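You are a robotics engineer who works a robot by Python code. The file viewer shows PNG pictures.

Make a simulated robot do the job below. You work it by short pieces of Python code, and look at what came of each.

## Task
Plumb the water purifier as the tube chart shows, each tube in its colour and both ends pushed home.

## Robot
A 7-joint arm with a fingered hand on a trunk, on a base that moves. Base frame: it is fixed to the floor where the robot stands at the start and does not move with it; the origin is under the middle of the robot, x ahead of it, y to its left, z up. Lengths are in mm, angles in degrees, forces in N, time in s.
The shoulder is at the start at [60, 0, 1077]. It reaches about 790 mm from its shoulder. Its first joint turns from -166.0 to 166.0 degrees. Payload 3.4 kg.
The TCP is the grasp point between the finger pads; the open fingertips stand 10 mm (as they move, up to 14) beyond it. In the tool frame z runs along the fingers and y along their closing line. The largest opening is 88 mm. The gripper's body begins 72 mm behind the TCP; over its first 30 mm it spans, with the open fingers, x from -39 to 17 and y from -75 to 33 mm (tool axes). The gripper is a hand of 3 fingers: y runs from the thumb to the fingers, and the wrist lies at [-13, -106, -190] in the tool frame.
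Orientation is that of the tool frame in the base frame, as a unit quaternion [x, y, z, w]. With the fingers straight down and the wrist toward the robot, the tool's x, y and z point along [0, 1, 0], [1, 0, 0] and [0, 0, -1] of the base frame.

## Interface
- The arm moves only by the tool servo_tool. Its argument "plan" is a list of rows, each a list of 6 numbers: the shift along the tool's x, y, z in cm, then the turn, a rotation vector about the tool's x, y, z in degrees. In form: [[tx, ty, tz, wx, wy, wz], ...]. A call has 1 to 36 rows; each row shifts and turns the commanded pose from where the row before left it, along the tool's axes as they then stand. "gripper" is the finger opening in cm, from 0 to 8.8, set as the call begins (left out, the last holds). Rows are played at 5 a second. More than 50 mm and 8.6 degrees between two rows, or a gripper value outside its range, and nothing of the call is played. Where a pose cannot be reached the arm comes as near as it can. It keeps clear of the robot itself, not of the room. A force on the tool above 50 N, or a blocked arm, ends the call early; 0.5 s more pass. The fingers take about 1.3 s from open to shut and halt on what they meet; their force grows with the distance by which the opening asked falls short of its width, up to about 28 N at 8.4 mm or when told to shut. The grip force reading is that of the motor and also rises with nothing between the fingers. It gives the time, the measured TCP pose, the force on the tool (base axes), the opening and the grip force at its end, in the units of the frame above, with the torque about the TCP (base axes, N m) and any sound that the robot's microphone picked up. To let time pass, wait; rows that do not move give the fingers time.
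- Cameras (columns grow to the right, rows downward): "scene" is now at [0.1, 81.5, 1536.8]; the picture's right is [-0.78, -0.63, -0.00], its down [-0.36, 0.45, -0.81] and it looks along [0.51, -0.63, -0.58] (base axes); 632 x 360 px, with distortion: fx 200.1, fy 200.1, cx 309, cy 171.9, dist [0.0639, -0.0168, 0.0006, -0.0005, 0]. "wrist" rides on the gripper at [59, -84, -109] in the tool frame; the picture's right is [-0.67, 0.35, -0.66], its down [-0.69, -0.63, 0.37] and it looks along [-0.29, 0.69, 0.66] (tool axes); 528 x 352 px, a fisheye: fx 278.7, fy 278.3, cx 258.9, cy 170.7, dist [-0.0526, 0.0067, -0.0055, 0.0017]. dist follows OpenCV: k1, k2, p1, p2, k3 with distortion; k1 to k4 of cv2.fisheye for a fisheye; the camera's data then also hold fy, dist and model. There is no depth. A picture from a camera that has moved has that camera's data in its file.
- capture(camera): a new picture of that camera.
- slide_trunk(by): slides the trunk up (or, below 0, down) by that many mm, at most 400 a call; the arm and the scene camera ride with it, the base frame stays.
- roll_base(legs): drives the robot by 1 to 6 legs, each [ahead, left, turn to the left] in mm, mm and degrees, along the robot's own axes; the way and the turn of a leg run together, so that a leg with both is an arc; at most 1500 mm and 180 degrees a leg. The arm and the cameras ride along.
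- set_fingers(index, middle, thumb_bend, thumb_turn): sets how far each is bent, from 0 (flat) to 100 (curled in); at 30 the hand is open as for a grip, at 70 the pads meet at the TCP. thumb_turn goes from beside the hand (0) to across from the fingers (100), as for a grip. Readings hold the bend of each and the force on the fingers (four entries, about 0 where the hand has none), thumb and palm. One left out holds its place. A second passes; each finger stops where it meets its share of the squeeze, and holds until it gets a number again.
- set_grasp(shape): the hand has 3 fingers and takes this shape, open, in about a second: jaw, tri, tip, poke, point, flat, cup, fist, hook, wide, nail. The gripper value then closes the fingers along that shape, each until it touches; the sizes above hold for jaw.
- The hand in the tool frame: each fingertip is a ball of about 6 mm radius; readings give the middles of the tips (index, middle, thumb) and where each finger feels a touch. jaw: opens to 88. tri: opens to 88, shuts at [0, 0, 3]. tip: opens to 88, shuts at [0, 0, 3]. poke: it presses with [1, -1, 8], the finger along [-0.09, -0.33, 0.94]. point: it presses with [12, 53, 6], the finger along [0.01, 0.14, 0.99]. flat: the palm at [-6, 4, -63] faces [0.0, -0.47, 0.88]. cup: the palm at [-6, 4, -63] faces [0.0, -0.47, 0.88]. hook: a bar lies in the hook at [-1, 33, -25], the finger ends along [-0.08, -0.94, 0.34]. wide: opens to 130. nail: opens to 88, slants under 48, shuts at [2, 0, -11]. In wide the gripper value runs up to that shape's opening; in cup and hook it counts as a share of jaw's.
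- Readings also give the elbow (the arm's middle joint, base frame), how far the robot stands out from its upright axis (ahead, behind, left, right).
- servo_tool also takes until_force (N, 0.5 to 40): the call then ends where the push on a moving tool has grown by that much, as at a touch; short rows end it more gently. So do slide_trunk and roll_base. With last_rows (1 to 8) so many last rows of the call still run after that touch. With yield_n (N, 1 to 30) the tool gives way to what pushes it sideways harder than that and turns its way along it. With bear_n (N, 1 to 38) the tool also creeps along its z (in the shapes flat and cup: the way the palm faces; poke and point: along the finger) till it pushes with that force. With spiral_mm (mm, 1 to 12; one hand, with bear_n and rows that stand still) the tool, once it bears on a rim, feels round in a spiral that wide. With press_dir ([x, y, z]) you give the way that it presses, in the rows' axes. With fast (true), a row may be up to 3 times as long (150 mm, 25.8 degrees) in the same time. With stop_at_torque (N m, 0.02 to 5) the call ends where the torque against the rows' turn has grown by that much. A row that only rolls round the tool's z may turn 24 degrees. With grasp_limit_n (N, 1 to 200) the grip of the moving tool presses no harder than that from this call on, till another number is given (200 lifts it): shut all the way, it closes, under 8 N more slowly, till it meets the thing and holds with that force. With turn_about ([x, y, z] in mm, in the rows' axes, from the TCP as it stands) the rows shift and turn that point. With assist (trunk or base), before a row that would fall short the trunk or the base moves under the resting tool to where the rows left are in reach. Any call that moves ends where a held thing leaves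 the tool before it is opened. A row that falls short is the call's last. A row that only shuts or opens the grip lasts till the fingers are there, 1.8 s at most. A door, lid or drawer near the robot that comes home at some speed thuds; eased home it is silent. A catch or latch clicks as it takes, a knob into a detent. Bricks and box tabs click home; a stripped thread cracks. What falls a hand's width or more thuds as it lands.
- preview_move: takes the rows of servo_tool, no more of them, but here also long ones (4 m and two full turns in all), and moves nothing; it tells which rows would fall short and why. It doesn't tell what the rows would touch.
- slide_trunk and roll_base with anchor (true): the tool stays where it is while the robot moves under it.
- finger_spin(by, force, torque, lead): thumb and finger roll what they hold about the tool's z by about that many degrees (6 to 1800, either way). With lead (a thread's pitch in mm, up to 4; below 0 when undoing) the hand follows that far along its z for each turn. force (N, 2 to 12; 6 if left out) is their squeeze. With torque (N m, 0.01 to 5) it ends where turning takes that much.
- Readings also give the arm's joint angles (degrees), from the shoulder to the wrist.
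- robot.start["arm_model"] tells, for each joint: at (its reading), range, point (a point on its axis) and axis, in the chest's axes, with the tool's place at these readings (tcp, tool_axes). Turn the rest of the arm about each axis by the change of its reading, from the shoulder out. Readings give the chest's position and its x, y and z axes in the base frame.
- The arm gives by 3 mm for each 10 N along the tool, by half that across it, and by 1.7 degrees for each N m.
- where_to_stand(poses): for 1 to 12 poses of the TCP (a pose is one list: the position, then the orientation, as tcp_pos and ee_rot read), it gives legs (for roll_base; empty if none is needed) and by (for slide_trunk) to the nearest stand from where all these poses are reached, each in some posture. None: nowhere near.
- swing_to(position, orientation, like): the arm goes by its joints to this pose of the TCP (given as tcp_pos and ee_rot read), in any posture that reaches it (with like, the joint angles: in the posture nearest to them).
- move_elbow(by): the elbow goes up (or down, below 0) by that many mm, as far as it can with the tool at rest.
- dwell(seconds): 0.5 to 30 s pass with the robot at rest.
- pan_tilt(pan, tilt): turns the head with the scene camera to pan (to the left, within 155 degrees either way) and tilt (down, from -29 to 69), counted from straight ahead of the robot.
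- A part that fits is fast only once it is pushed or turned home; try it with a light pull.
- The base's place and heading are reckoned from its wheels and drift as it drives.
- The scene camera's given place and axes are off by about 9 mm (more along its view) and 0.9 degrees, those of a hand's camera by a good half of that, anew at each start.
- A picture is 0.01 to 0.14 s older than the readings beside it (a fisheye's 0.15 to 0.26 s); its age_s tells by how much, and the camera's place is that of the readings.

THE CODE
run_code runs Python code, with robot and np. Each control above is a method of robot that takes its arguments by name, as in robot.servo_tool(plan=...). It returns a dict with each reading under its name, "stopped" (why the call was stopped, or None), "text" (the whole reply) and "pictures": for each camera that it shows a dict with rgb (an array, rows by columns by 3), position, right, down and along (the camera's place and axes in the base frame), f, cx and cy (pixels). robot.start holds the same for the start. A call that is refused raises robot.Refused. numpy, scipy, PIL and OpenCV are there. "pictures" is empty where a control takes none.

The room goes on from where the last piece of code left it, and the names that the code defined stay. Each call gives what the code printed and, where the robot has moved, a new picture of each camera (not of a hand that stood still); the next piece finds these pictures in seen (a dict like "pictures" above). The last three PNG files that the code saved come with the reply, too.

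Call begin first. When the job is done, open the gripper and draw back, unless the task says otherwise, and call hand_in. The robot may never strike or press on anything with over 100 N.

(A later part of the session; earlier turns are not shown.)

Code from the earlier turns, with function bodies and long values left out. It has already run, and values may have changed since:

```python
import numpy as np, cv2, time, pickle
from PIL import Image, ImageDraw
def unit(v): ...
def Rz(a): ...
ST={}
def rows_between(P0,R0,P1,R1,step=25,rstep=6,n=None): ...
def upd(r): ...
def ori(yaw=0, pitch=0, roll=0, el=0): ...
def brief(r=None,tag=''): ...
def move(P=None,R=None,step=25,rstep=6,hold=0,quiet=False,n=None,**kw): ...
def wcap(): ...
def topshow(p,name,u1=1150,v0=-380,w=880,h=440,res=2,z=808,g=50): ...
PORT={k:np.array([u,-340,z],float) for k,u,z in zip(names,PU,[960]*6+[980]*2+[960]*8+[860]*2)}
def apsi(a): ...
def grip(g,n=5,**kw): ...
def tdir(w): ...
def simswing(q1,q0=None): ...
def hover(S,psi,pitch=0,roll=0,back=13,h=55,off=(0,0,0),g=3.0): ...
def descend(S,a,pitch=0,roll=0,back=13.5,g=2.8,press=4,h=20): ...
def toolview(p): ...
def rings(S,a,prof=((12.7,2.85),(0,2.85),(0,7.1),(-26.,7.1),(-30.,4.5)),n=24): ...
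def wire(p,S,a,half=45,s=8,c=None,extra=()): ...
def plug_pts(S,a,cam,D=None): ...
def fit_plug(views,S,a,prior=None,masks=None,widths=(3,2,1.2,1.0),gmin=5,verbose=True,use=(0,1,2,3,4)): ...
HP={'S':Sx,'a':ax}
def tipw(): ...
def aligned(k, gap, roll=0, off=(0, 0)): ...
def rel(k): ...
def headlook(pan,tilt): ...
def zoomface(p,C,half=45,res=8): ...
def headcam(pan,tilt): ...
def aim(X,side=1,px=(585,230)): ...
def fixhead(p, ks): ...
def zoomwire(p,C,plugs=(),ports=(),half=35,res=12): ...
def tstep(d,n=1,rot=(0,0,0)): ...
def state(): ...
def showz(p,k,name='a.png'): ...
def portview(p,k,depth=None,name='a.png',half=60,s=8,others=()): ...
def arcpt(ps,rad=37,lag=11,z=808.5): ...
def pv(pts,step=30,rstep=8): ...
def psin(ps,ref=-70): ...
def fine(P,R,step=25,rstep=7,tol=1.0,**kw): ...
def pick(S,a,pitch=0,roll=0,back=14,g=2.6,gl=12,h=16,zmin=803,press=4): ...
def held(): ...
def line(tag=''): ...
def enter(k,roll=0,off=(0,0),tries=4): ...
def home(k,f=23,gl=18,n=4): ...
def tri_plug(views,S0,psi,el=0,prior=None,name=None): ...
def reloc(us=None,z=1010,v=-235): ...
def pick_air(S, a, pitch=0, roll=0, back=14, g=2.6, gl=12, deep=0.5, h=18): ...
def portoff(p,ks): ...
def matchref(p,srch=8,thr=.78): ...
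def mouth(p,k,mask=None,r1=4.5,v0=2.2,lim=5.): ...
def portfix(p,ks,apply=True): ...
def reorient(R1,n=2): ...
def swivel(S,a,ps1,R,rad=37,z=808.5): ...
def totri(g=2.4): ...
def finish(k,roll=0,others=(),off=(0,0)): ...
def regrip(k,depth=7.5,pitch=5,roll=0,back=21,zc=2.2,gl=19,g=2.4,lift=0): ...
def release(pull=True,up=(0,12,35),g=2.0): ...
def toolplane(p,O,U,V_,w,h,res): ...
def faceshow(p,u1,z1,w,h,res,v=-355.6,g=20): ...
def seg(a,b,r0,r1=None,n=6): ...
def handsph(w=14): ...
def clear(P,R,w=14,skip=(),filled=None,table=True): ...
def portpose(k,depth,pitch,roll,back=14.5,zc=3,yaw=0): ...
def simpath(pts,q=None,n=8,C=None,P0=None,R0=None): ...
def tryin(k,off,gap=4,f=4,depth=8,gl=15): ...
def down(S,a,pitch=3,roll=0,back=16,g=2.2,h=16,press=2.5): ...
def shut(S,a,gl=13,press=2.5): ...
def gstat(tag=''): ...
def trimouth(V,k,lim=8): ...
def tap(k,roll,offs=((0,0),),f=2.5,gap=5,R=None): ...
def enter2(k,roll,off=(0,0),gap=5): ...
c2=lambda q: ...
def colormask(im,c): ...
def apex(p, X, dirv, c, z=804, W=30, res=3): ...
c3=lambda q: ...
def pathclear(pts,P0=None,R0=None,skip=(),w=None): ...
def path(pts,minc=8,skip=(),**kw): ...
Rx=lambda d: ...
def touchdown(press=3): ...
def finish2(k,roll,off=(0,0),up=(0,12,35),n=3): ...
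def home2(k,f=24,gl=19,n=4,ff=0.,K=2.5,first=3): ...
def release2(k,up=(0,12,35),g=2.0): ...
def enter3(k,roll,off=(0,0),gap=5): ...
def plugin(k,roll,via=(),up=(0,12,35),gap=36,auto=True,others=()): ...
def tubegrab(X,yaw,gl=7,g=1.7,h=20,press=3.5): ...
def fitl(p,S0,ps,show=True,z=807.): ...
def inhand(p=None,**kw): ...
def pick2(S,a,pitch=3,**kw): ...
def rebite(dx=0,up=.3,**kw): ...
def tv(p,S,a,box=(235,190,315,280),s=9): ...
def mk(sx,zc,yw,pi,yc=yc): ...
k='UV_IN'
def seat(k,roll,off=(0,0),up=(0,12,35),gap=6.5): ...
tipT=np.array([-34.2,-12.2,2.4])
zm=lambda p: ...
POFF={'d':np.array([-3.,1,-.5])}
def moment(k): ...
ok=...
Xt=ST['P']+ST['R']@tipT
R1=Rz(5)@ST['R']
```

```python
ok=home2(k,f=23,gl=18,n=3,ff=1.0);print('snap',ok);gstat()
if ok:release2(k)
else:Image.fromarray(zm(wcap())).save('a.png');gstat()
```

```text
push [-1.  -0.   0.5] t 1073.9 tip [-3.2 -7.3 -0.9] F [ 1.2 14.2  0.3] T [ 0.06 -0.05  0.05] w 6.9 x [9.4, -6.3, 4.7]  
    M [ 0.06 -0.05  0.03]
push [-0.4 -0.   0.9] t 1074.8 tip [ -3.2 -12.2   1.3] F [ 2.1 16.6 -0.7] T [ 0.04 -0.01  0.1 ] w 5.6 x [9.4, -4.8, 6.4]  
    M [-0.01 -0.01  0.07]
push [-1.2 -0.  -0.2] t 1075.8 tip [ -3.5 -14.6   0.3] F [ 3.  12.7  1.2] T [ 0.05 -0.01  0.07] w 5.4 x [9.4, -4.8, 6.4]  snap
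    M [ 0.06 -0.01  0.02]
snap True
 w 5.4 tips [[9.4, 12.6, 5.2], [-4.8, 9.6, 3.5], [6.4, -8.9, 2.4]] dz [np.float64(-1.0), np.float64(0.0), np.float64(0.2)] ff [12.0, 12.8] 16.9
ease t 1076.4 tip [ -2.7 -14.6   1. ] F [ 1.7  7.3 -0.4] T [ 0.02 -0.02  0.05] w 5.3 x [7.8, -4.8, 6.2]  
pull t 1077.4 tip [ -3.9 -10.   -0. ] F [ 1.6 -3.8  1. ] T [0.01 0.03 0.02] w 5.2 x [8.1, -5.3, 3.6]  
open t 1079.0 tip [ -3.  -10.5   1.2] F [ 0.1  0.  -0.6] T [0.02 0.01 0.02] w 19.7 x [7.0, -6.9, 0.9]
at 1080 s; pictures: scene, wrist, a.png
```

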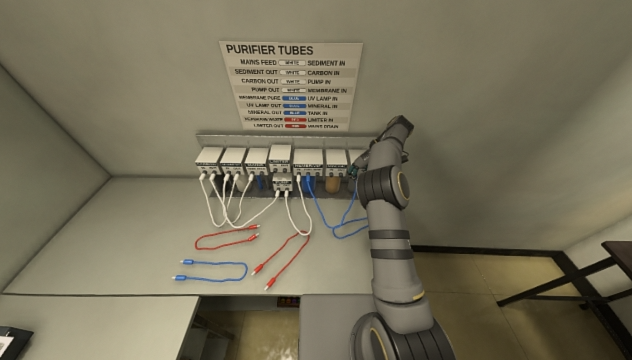

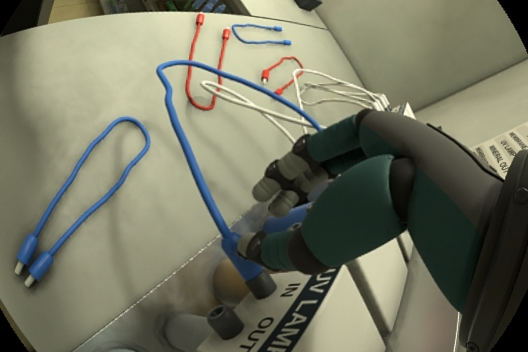

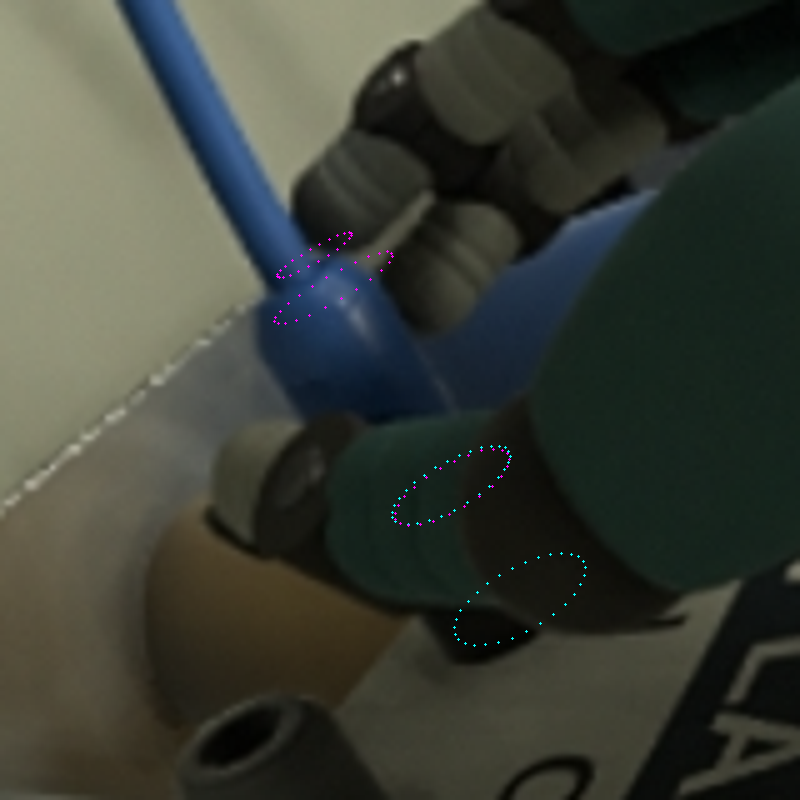

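```python
POFF['d']=np.zeros(3)
path([((440,-255,1030),ori(0,0,0))],step=20)
L=reloc([((400,-235,1015),(-45,0,-15)),((470,-230,1020),(-45,0,-20))])
pts=[((370,-235,1000),ori(-50,0,0)),((335,-245,885),ori(-60,0,0))]
simpath(pts)
if pv(pts):path(pts,step=22,hold=2)
a=wcap();Image.fromarray(a['rgb']).resize((1056,704),Image.BICUBIC).save('a.png');topshow(a,'b.png',u1=520,v0=-340,w=250,h=220,res=4,z=807,g=20)
```

```text
clr (26.5, 'UV_IN', 'finger') path err 2.4 t 1081.5 P [ 438.8 -253.7 1031.5] ypr [-0.   0.2 -0.4] F [ 0.5 -0.6  0.2] w 19.3 ff 0.0 q [-19, 42, -55, 82, 64, 98, -129] Cz 1098  
locate [80, 119] z [ 1.88 -0.87 -0.02 -0.14] sd [0.65 0.39 0.18 0.08] at tcp [ 0.73 -0.73 -0.02] med 0.15
C [ 460.16  236.04 1097.53]
[ 370. -235. 1000.] q [ -28   32  -67  109   74   69 -109] maxstep 2 err 0.0 elbow [ 506.   30. 1312.] wrist [ 292. -162. 1190.]
[ 335. -245.  885.] q [ -14   48  -54  110   94   62 -120] maxstep 3 err 0.0 elbow [ 490.  -32. 1258.] wrist [ 271. -160. 1075.]
every row is in reach
clr (56.6, 'TANK', 'finger') path err 2.6 t 1088.6 P [ 336.9 -243.3  884.9] ypr [-60.1  -0.    0. ] F [ 0.4 -0.4  0.5] w 19.3 ff 0.0 q [-14, 47, -53, 110, 94, 61, -120] Cz 1098
at 1089 s; pictures: scene, wrist, a.png, b.png
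```

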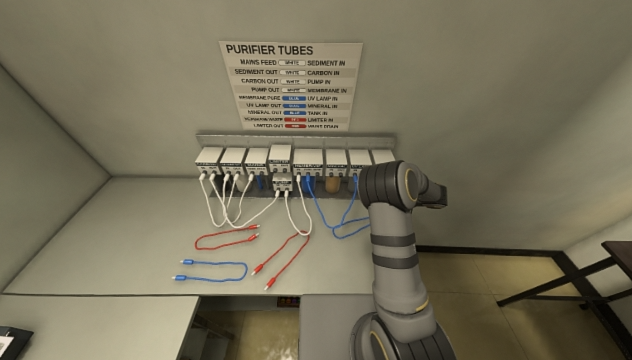

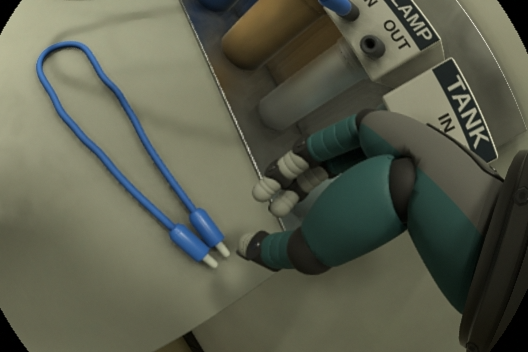

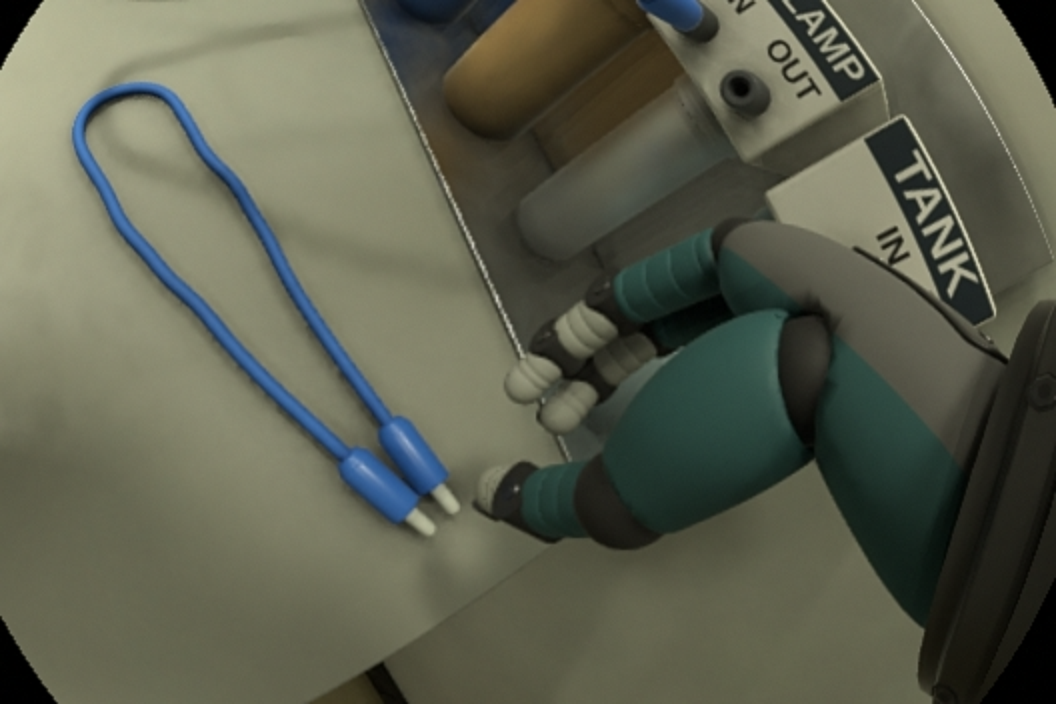

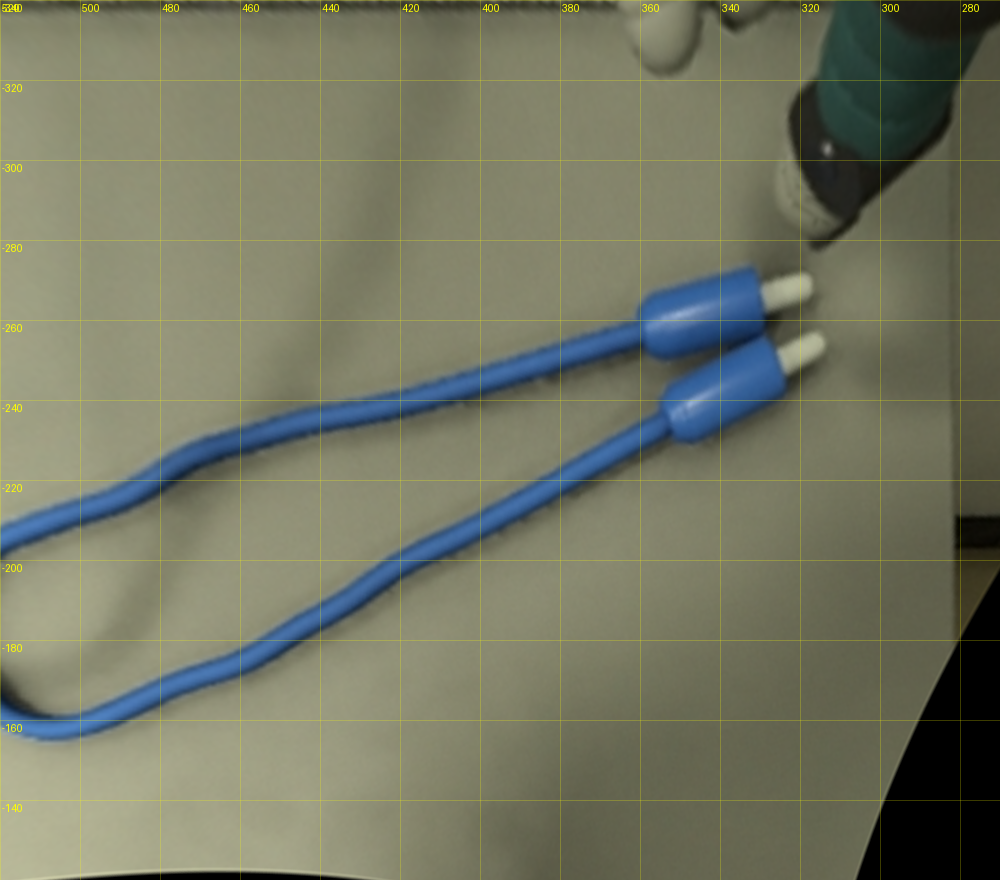

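```python
import inspect
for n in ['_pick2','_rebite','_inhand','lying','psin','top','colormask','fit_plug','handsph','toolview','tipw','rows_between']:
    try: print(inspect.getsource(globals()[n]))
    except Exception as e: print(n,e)
a=wcap();Image.fromarray(a['rgb']).resize((1056,704)).save('a.png');topshow(a,'b.png',u1=560,v0=-370,w=300,h=250,res=4,z=806,g=20)
brief()
```

```text
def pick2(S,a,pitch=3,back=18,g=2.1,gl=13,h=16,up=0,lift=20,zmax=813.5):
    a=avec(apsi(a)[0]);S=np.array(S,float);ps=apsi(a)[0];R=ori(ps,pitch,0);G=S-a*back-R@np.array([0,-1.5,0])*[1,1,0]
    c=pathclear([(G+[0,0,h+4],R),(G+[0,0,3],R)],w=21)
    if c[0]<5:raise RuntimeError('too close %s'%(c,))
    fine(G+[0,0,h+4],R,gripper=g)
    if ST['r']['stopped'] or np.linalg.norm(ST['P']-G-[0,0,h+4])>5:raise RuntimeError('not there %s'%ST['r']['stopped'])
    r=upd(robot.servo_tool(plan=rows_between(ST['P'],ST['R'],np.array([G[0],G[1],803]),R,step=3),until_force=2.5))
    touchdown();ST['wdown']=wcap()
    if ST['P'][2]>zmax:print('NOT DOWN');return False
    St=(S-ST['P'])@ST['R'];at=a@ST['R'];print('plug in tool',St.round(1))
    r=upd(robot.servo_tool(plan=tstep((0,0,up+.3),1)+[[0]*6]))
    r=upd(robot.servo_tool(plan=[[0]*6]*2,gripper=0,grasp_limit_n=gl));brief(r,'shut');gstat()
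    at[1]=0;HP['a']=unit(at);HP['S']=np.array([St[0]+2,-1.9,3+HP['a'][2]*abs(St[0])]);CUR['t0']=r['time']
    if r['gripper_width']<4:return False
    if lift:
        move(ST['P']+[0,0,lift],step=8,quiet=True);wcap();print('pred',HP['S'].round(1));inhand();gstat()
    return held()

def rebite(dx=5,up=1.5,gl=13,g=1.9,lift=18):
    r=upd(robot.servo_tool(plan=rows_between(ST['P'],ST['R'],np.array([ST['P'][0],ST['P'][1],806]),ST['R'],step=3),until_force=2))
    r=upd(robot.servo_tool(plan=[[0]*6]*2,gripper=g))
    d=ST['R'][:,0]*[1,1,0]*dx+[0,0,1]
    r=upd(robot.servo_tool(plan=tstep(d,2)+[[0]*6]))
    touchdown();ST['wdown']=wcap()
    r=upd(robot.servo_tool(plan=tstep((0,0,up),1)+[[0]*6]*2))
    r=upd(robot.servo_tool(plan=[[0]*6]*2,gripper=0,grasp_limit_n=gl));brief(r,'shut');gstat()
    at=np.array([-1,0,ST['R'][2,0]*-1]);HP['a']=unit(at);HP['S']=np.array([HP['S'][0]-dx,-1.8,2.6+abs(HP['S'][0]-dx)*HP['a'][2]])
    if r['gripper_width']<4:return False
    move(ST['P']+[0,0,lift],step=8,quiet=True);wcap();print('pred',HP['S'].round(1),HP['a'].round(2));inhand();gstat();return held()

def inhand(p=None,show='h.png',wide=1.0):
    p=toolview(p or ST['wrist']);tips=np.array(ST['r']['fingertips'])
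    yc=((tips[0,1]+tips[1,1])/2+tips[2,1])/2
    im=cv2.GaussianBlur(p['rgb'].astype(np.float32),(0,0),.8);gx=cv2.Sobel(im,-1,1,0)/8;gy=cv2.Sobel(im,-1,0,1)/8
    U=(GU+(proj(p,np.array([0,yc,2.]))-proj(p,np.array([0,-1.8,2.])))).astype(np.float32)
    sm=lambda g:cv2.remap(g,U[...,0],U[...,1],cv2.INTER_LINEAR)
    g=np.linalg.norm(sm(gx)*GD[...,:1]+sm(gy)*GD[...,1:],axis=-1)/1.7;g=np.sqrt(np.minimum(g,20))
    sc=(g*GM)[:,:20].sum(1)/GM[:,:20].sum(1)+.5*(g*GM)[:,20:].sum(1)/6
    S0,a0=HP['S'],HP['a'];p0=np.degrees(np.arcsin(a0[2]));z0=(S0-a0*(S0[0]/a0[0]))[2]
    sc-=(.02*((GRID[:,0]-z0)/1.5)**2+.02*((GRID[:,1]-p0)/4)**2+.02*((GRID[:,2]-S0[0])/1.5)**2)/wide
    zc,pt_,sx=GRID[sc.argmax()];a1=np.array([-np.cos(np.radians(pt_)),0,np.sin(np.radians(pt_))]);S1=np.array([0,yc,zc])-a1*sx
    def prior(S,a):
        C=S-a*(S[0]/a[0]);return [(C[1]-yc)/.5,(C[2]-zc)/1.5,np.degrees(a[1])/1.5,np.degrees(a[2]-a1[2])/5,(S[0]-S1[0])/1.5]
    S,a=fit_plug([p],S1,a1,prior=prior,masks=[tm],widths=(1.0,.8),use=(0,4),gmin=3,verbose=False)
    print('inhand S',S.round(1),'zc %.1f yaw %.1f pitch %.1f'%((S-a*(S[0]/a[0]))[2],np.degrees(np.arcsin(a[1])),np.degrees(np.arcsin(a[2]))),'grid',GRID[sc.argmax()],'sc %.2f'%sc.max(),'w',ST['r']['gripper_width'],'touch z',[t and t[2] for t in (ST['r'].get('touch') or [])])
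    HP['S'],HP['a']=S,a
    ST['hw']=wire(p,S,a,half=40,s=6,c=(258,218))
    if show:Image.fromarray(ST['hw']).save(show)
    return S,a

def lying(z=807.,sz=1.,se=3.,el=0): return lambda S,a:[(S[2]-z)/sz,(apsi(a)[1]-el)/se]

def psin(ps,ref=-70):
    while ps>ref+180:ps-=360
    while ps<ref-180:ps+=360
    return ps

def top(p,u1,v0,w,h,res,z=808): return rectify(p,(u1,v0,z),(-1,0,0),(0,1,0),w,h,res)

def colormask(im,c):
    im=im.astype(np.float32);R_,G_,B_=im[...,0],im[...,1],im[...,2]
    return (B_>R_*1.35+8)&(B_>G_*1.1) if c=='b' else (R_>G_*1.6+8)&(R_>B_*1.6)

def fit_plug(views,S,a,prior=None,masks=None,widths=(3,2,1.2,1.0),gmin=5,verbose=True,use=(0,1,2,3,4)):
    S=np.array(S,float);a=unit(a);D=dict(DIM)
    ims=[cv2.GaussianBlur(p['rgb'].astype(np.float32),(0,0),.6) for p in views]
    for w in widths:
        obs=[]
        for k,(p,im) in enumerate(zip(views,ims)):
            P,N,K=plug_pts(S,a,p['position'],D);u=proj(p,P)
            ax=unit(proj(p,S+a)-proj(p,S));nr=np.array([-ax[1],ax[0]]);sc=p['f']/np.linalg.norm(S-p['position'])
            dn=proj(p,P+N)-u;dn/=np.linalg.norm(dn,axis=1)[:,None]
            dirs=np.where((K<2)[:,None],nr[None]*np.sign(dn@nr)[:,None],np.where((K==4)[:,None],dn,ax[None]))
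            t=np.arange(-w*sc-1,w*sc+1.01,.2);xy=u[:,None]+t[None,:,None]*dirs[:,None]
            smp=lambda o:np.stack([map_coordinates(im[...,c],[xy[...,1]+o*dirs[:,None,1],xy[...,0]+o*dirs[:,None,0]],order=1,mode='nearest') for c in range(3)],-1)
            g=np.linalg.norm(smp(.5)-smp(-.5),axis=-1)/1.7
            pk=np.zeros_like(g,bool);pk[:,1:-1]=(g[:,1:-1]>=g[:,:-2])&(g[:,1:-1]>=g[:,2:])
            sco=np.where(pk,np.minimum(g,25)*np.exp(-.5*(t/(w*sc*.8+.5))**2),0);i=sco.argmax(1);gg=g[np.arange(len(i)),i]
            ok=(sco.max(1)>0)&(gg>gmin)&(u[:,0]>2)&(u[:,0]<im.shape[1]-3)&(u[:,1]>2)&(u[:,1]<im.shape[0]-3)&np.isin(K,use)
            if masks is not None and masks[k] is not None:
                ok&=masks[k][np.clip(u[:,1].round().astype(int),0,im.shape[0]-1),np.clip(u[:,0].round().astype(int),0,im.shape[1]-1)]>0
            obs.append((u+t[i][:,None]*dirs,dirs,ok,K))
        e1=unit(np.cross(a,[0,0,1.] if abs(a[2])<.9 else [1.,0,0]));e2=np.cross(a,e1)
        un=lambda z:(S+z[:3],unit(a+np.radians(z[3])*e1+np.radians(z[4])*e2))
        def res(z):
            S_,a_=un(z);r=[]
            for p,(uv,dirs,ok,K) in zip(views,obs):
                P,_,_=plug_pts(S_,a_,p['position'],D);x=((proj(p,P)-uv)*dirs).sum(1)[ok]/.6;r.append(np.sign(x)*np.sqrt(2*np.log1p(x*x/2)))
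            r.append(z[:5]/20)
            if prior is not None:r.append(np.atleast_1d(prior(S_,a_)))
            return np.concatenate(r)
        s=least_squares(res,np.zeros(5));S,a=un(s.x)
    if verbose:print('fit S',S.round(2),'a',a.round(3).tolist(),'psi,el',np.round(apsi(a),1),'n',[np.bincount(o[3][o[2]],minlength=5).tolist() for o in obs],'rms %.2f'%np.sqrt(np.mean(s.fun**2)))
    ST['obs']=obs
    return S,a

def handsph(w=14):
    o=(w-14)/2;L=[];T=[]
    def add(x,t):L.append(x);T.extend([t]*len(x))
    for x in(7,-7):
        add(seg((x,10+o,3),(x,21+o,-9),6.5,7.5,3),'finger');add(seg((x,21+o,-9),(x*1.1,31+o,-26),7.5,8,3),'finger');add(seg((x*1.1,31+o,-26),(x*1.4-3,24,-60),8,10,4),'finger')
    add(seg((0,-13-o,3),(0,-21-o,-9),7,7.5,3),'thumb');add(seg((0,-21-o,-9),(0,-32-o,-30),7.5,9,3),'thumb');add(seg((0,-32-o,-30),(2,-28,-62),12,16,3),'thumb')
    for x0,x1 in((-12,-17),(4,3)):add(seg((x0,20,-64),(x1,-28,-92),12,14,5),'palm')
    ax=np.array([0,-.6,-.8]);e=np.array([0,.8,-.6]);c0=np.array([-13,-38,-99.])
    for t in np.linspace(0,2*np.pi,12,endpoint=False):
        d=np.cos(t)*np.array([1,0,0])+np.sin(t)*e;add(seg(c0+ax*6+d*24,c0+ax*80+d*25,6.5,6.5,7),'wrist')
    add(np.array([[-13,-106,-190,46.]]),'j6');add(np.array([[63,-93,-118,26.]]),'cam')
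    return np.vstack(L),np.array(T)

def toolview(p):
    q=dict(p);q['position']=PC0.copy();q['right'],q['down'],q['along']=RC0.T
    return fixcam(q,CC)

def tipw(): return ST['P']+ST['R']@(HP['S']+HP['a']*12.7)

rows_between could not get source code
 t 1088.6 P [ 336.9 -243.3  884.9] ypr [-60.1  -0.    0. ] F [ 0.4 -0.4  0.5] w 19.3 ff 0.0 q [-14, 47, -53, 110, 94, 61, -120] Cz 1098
at 1089 s; pictures: a.png, b.png
```

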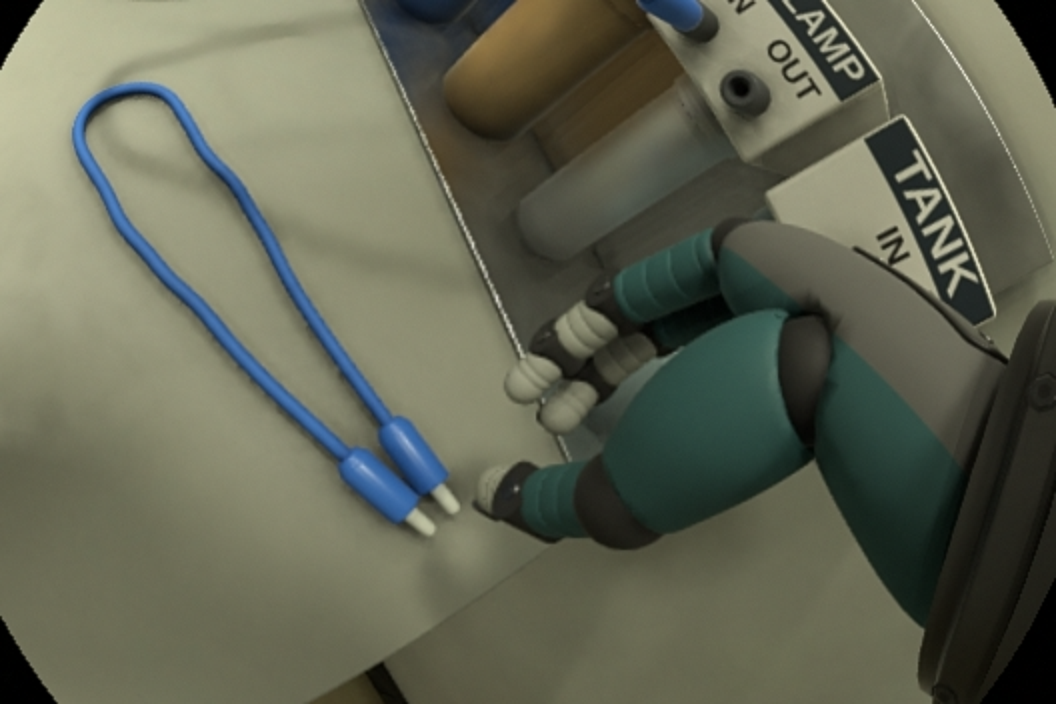

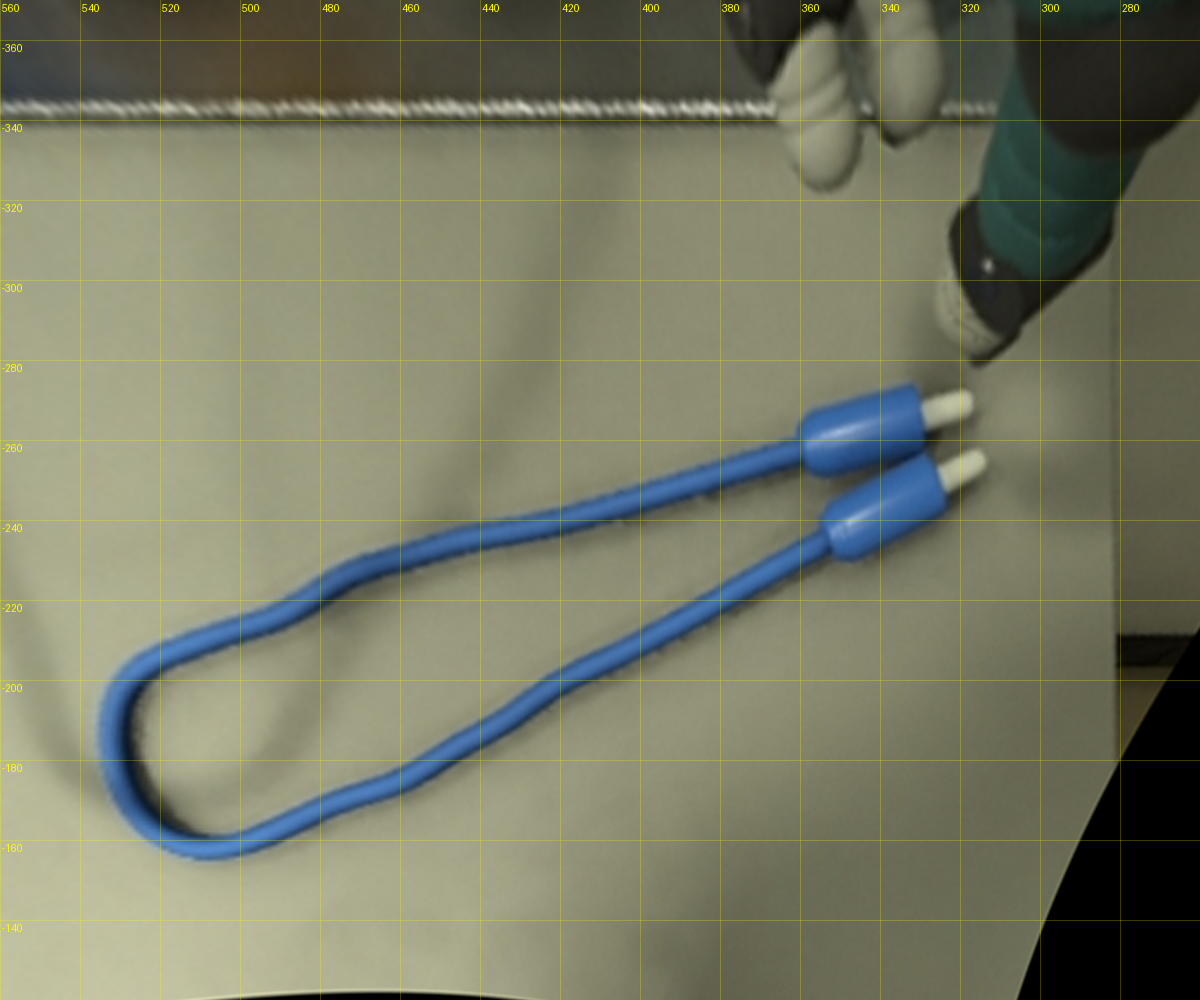

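```python
def pokepush(X0,X1,R,z=808.5,h=22,uf=6,back=4):
    if ST['r']['shape']!='poke':upd(robot.set_grasp(shape='poke'))
    tp=np.array([1.,3.5,3.5]);pt=lambda X,zz:np.array([X[0],X[1],zz])-R@tp
    path([(pt(X0,z+h),R)],step=20,hold=1,minc=5)
    path([(pt(X0,z),R)],step=4,hold=1,until_force=4,minc=3)
    if not ST['r']['stopped']:
        path([(pt(X1,z),R)],step=6,hold=2,until_force=uf,minc=3)
        d=unit(np.array(X1,float)-X0);move(pt(np.array(X1)-d*back,z+4),R,quiet=True)
    move(ST['P']+[0,0,40],step=15,quiet=True)
R=ori(-70,0,0)
pokepush(np.array([370.,-241]),np.array([377.,-276]),R)
totri(2.1)
fine((337,-255,875),ori(-62,0,0))
a=wcap();topshow(a,'b.png',u1=560,v0=-370,w=300,h=250,res=4,z=806,g=20)
```

```text
clr (60.7, 'TANK', 'finger') path err 1.7 t 1091.6 P [ 367.2 -239.5  834.7] ypr [-70.2   0.   -0.1] F [ 0.5 -0.4  0.3] w 0.0 ff 0.1 q [-18, 50, -48, 118, 110, 52, -124] Cz 1097  
clr (np.float64(64.0), 'table', 'body') path err 1.7 t 1093.3 P [ 368.7 -237.2  810.8] ypr [-69.9   0.   -0.1] F [-0.1  0.1  0.1] w 0.0 ff 0.0 q [-16, 54, -45, 116, 114, 52, -127] Cz 1097  
clr (60.9, 'can339', 'finger') path err 0.4 t 1095.3 P [ 374.8 -272.8  812.3] ypr [-69.9  -0.    0.2] F [ 0.   0.4 -0.3] w 0.0 ff 0.0 q [-16, 56, -44, 109, 111, 49, -120] Cz 1097
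at 1101 s; pictures: scene, wrist, b.png
```

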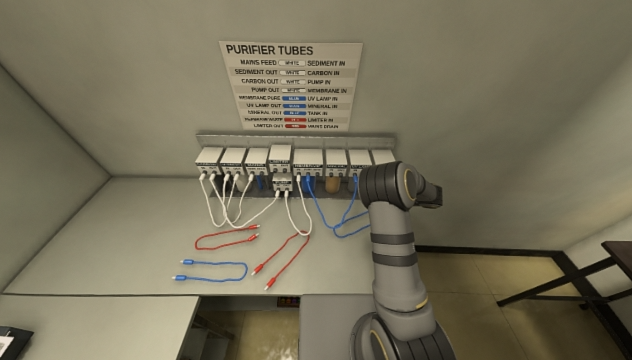

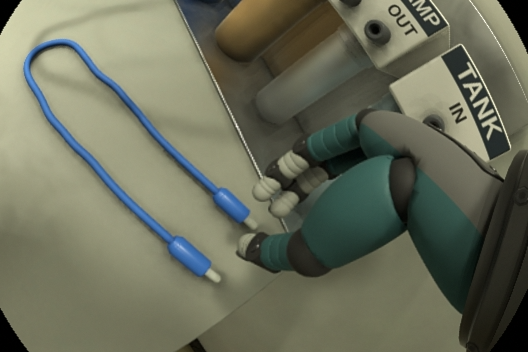

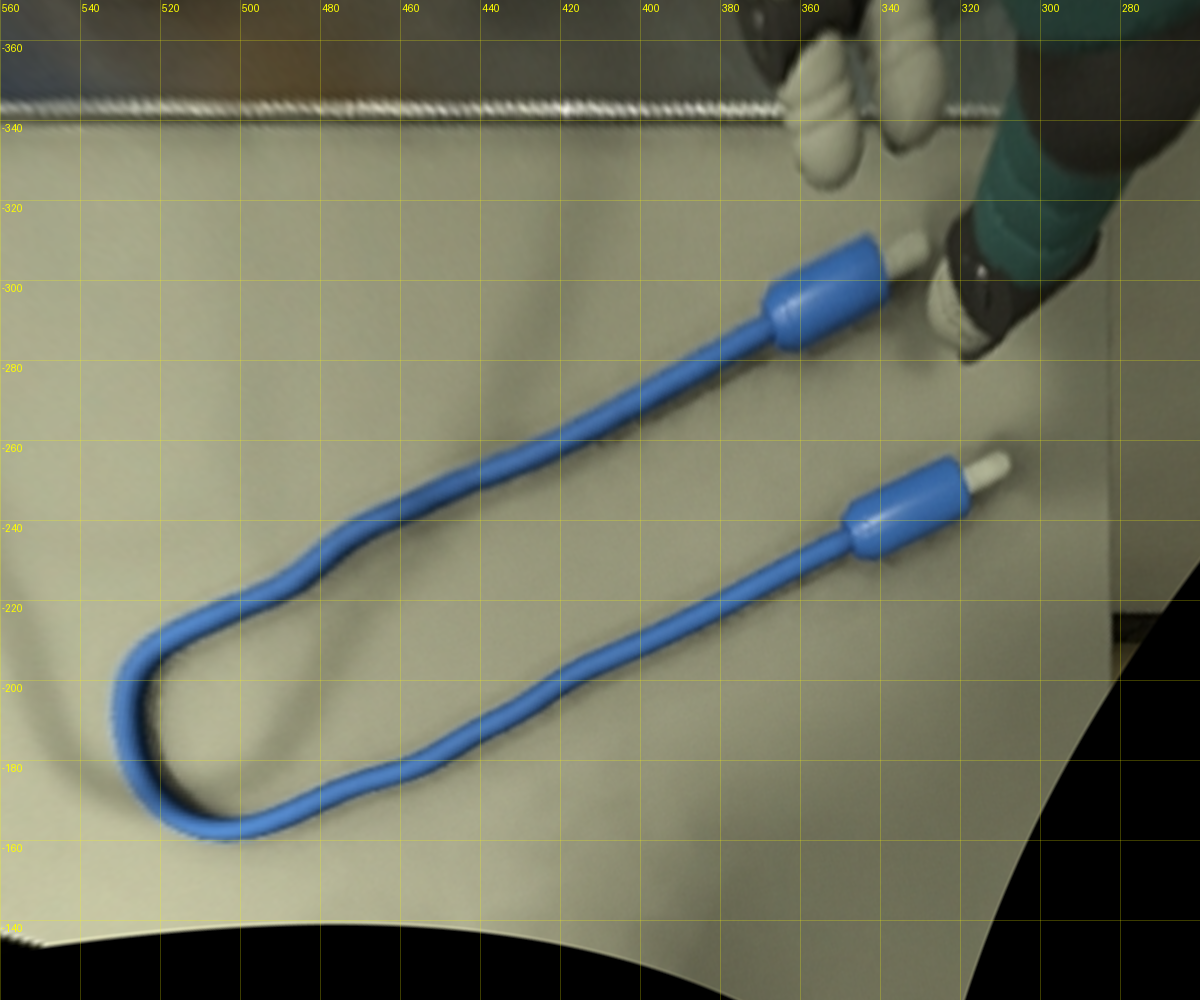

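```python
path([((350,-275,850),ori(-62,0,0))],step=15,hold=2)
a=wcap();S,av=fitl(a,(341,-302),-62)
```

```text
clr (43.9, 'TANK', 'palm') path err 1.3 t 1102.5 P [ 350.  -276.1  850.6] ypr [-62.1  -0.2  -0.2] F [ 0.8 -0.6 -0.2] w 20.7 ff 0.1 q [-12, 54, -48, 104, 100, 58, -118] Cz 1098  
fit S [ 340.74 -301.71  807.  ] a [-0.896, -0.445, -0.0] psi,el [-63.6  -0. ] n [[5, 0, 0, 0, 0]] rms 0.16
at 1103 s; pictures: scene, wrist, f.png
```

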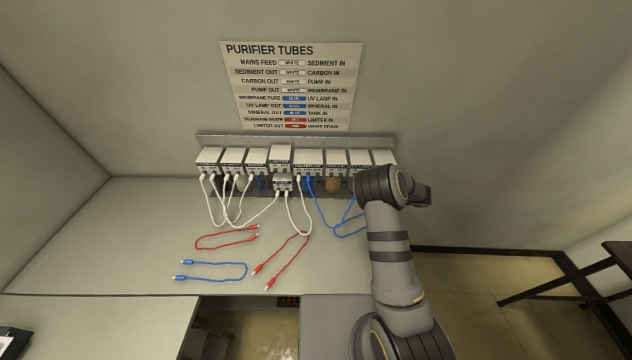

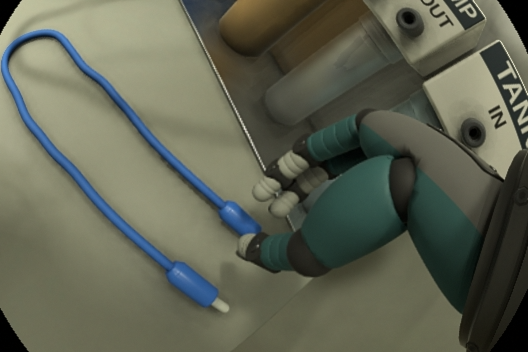

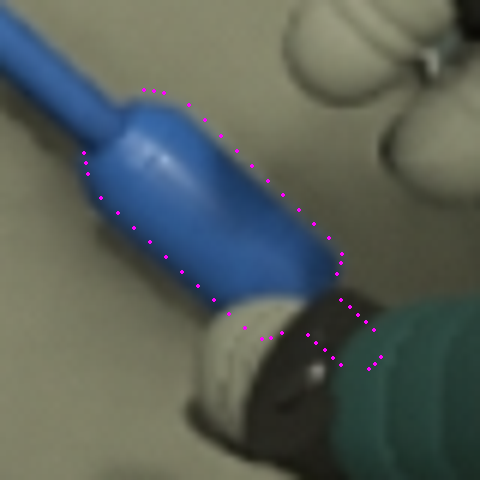

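```python
path([((325,-292,850),ori(-62,0,0))],step=15,hold=2)
a=wcap();S,av=fitl(a,(341,-302),-62)
```

```text
clr (32.2, 'can339', 'finger') path err 2.2 t 1103.4 P [ 325.2 -290.4  848.5] ypr [-62.    0.2   0. ] F [-0.2  0.9  0.1] w 20.7 ff 0.0 q [-8, 57, -47, 97, 98, 59, -116] Cz 1098  
fit S [ 340.07 -303.81  806.95] a [-0.89, -0.456, 0.001] psi,el [-62.9   0.1] n [[20, 8, 6, 0, 0]] rms 0.72
at 1103 s; pictures: scene, wrist, f.png
```

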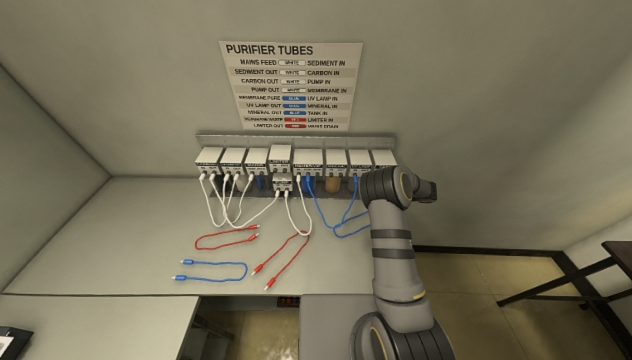

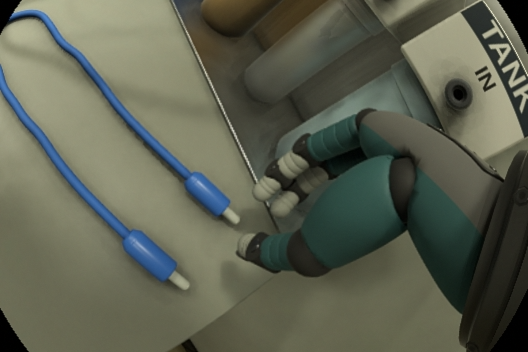

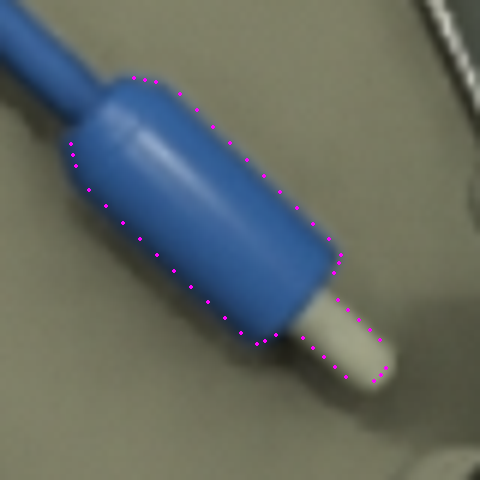

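```python
ok=pick2(S,av,pitch=3,back=18);print(ok)
Image.fromarray(tv(toolview(ST['wrist']),HP['S'],HP['a'])).save('a.png')
```

```text
touch z 809.1 [-0.5 -0.9  2.5] [2.9, 0.0, 0.0, 0.0, 0.1, 0.0] [[11.3, 16.8, 10.4], None, None]
plug in tool [-16.6  -1.7   3. ]
shut t 1110.0 P [ 356.2 -297.6  808.9] ypr [-62.7   2.8   0.2] F [-0.   0.7  3.3] w 11.6 ff 13.0 q [-12, 61, -44, 99, 106, 52, -121] Cz 1098  
 w 11.6 tips [[8.0, 11.0, 3.0], [-7.2, 11.4, 3.3], [-0.3, -13.0, 3.3]] dz [np.float64(1.7), np.float64(-0.2), np.float64(0.5)] ff [3.0, 3.2] 7.1
pred [-14.6  -1.9   3.8]
inhand S [-15.1  -1.2   2.6] zc 1.3 yaw -0.1 pitch 4.9 grid [  1.   4. -15.] sc 5.00 w 10.9 touch z [2.7, 2.5, 1.5]
   blend yaw -0.9 pitch 3.8 S [-15.1  -1.4   2.3]
 w 10.9 tips [[6.9, 11.1, 2.4], [-7.7, 10.8, 2.1], [0.2, -13.2, 2.6]] dz [np.float64(0.3), np.float64(0.4), np.float64(-1.1)] ff [6.0, 6.2] 12.2
True
at 1111 s; pictures: scene, wrist, h.png, a.png
```

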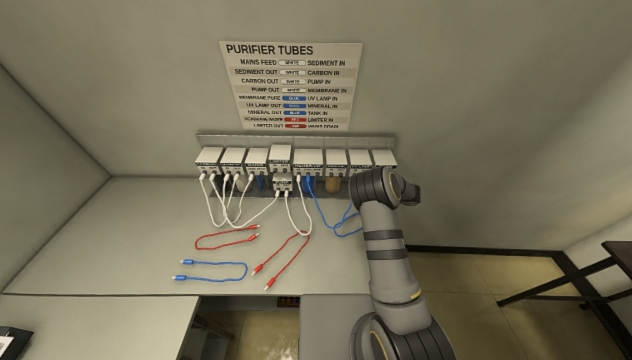

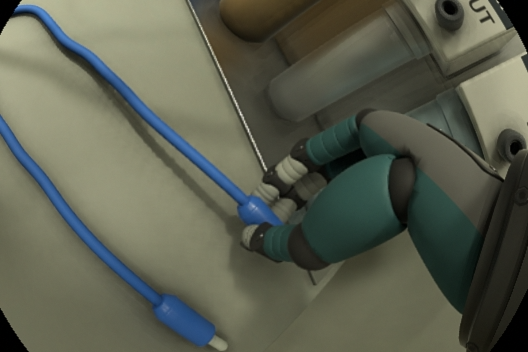

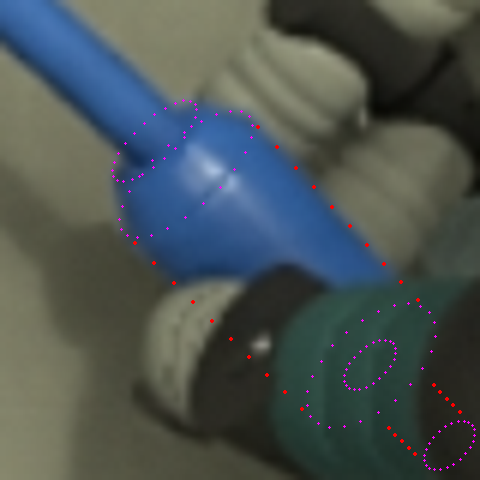

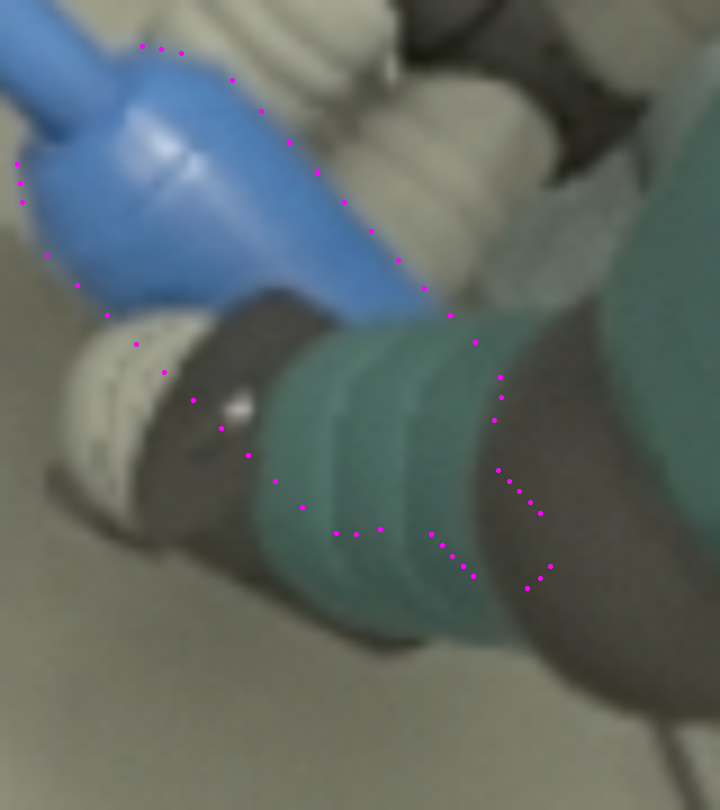

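```python
ok=plugin('UV_OUT',-13,via=[((375,-255,870),ori(-40,3,-4)),((400,-255,945),ori(-12,3,-11))],others=('UV_IN',));print(ok)
```

```text
end clr (8.8, 'UV_IN', 'finger')
every row is in reach
clr (24.2, 'UV_IN', 'finger') path err 1.3 t 1114.1 P [ 416.1 -277.1  961.4] ypr [  0.8   4.  -12.8] F [ 0.1 -0.6  0.3] w 10.0 ff 12.9 q [-3, 54, -44, 76, 75, 100, -140] Cz 1098  
 w 10.0 tips [[7.0, 9.8, 2.7], [-6.8, 11.6, 3.7], [-1.8, -11.8, 1.9]] dz [np.float64(-0.6), np.float64(-0.8), np.float64(0.9)] ff [4.4, 7.4] 11.9
inhand S [-17.   -0.5   0.9] zc 2.2 yaw 0.3 pitch -4.3 grid [  2.5  -2.  -17. ] sc 4.78 w 10.0 touch z [2.1, 2.9, 2.8]
   blend yaw 3.0 pitch -0.8 S [-17.    0.2   2. ]
portfix [('UV_OUT', 0.88, [-1.0, 0.8])] -> [-0.2 -1.   0.1]
pre t 1116.7 tip [-0.2  7.  -1.5] F [ 0.2 -0.2 -1. ] T [ 0.   -0.02  0.03] w 9.4 x [8.0, -8.0, -0.8]  
in  t 1119.2 tip [ 0.6 -4.4 -0.9] F [ 0.  -0.2  0.7] T [-0.08  0.03 -0.01] w 9.4 x [8.0, -8.0, 0.2] stopped in row 9: the force on the tool  
entered True
 w 9.4 tips [[8.0, 9.6, 2.7], [-8.0, 10.0, 2.8], [0.2, -11.1, 2.6]] dz [np.float64(0.1), np.float64(-0.3), np.float64(0.3)] ff [4.8, 8.1] 12.6
push [-1.3  0.  -1.2] t 1120.7 tip [ -0.4 -11.5  -0.2] F [ 1.7 13.3  1.6] T [0.01 0.05 0.06] w 8.1 x [8.0, -6.3, 1.1]  
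    M [0.01 0.06 0.02]
push [-0.4 -0.   0.3] t 1121.8 tip [ -1.9 -15.   -0.6] F [ 1.6 10.6  1. ] T [-0.03  0.01  0.05] w 8.1 x [8.0, -5.3, 1.0]  snap
    M [-0.03  0.01  0.  ]
snap True
 w 8.1 tips [[8.0, 9.6, 2.7], [-5.3, 10.4, 2.9], [1.0, -11.7, 3.4]] dz [np.float64(0.5), np.float64(-0.4), np.float64(-0.4)] ff [6.7, 11.5] 16.2
ease t 1122.6 tip [ -1.8 -14.7  -0.5] F [0.3 5.1 1.8] T [-0.02 -0.   -0.01] w 7.3 x [7.1, -2.9, 0.2]  
pull t 1123.8 tip [ -2.1 -13.4   0.1] F [-0.9 -3.6  1.4] T [-0.04 -0.01 -0.04] w 7.1 x [8.0, -5.4, -0.4]  
open t 1125.8 tip [ -1.1 -13.2  -1.3] F [ 0.7 -0.2  0.5] T [-0.02  0.02 -0.01] w 19.8 x [6.6, -7.2, 0.0]  
True
at 1128 s; pictures: scene, wrist, h.png, b.png, a.png
```

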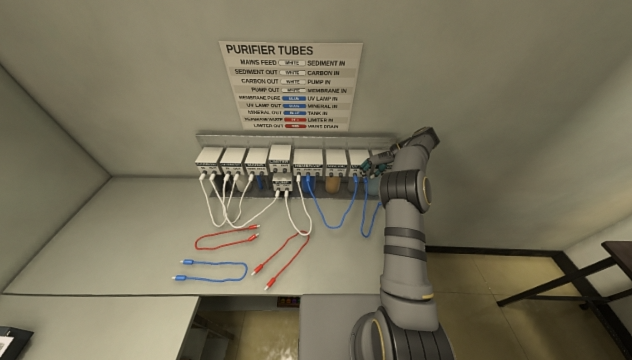

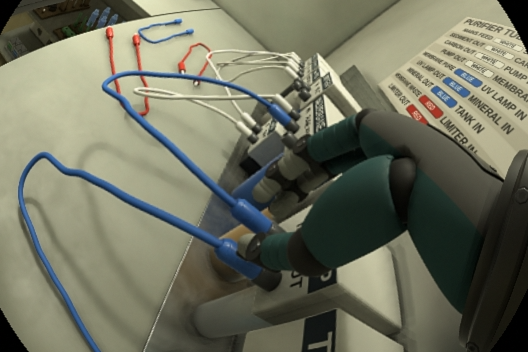

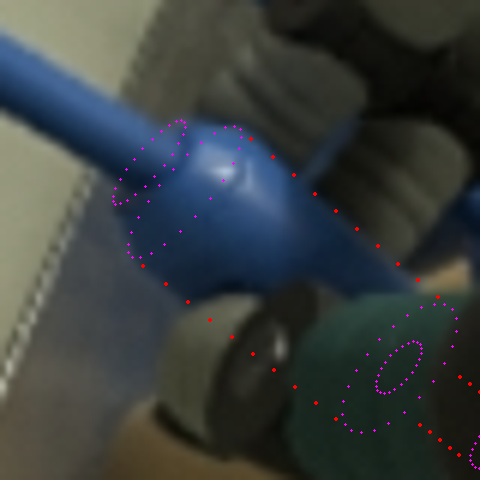

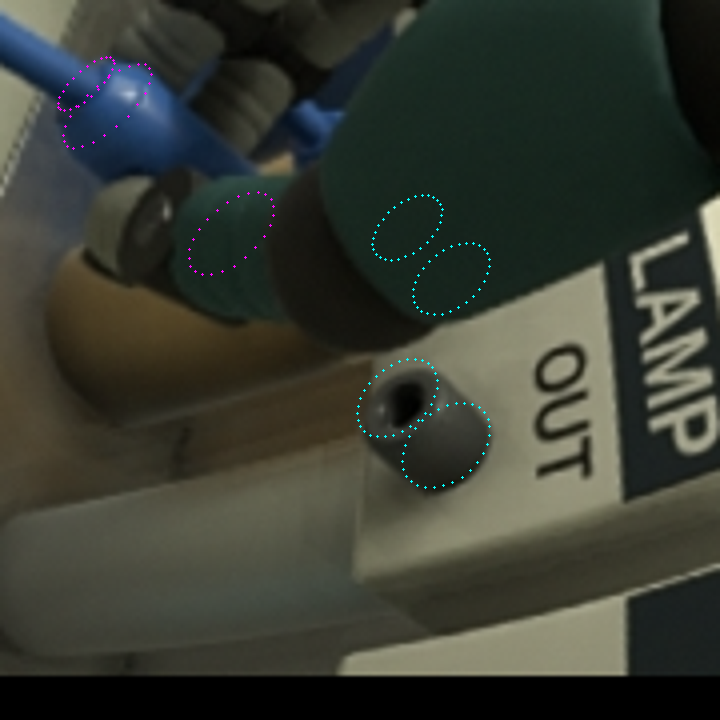

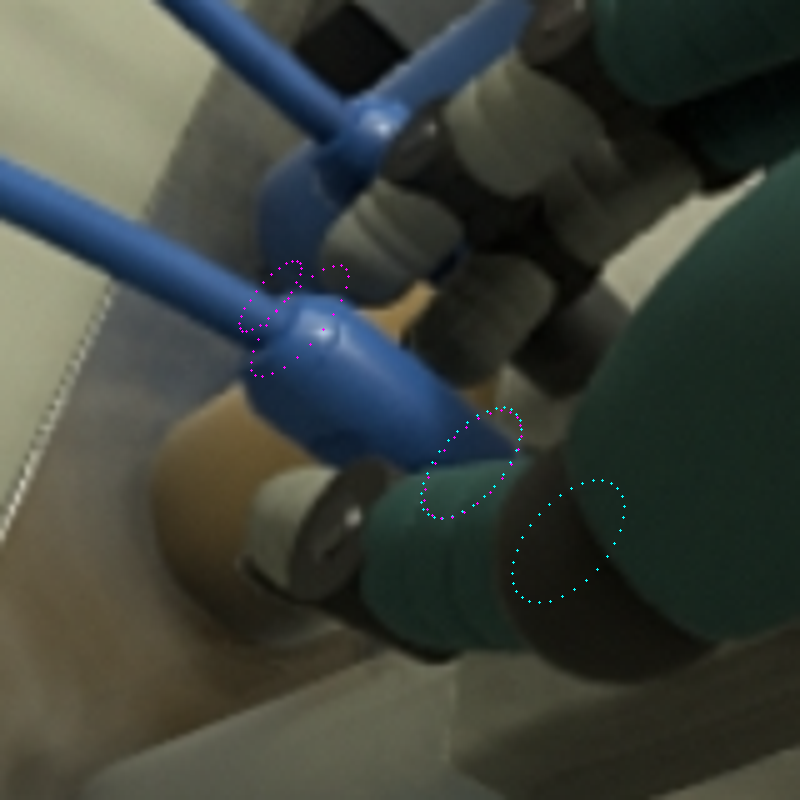

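```python
path([((375,-265,1000),ori(-25,0,-8)),((320,-255,910),ori(-45,0,0))],step=20,hold=2)
a=wcap();topshow(a,'b.png',u1=540,v0=-380,w=300,h=280,res=4,z=806,g=20)
```

```text
clr (22.9, 'UV_OUT', 'finger') path err 1.0 t 1131.8 P [ 319.8 -256.   909.9] ypr [-44.9   0.1  -0.2] F [-0.1 -0.  -0.1] w 20.5 ff 0.0 q [-5, 49, -51, 97, 83, 72, -123] Cz 1097
at 1132 s; pictures: scene, wrist, b.png
```

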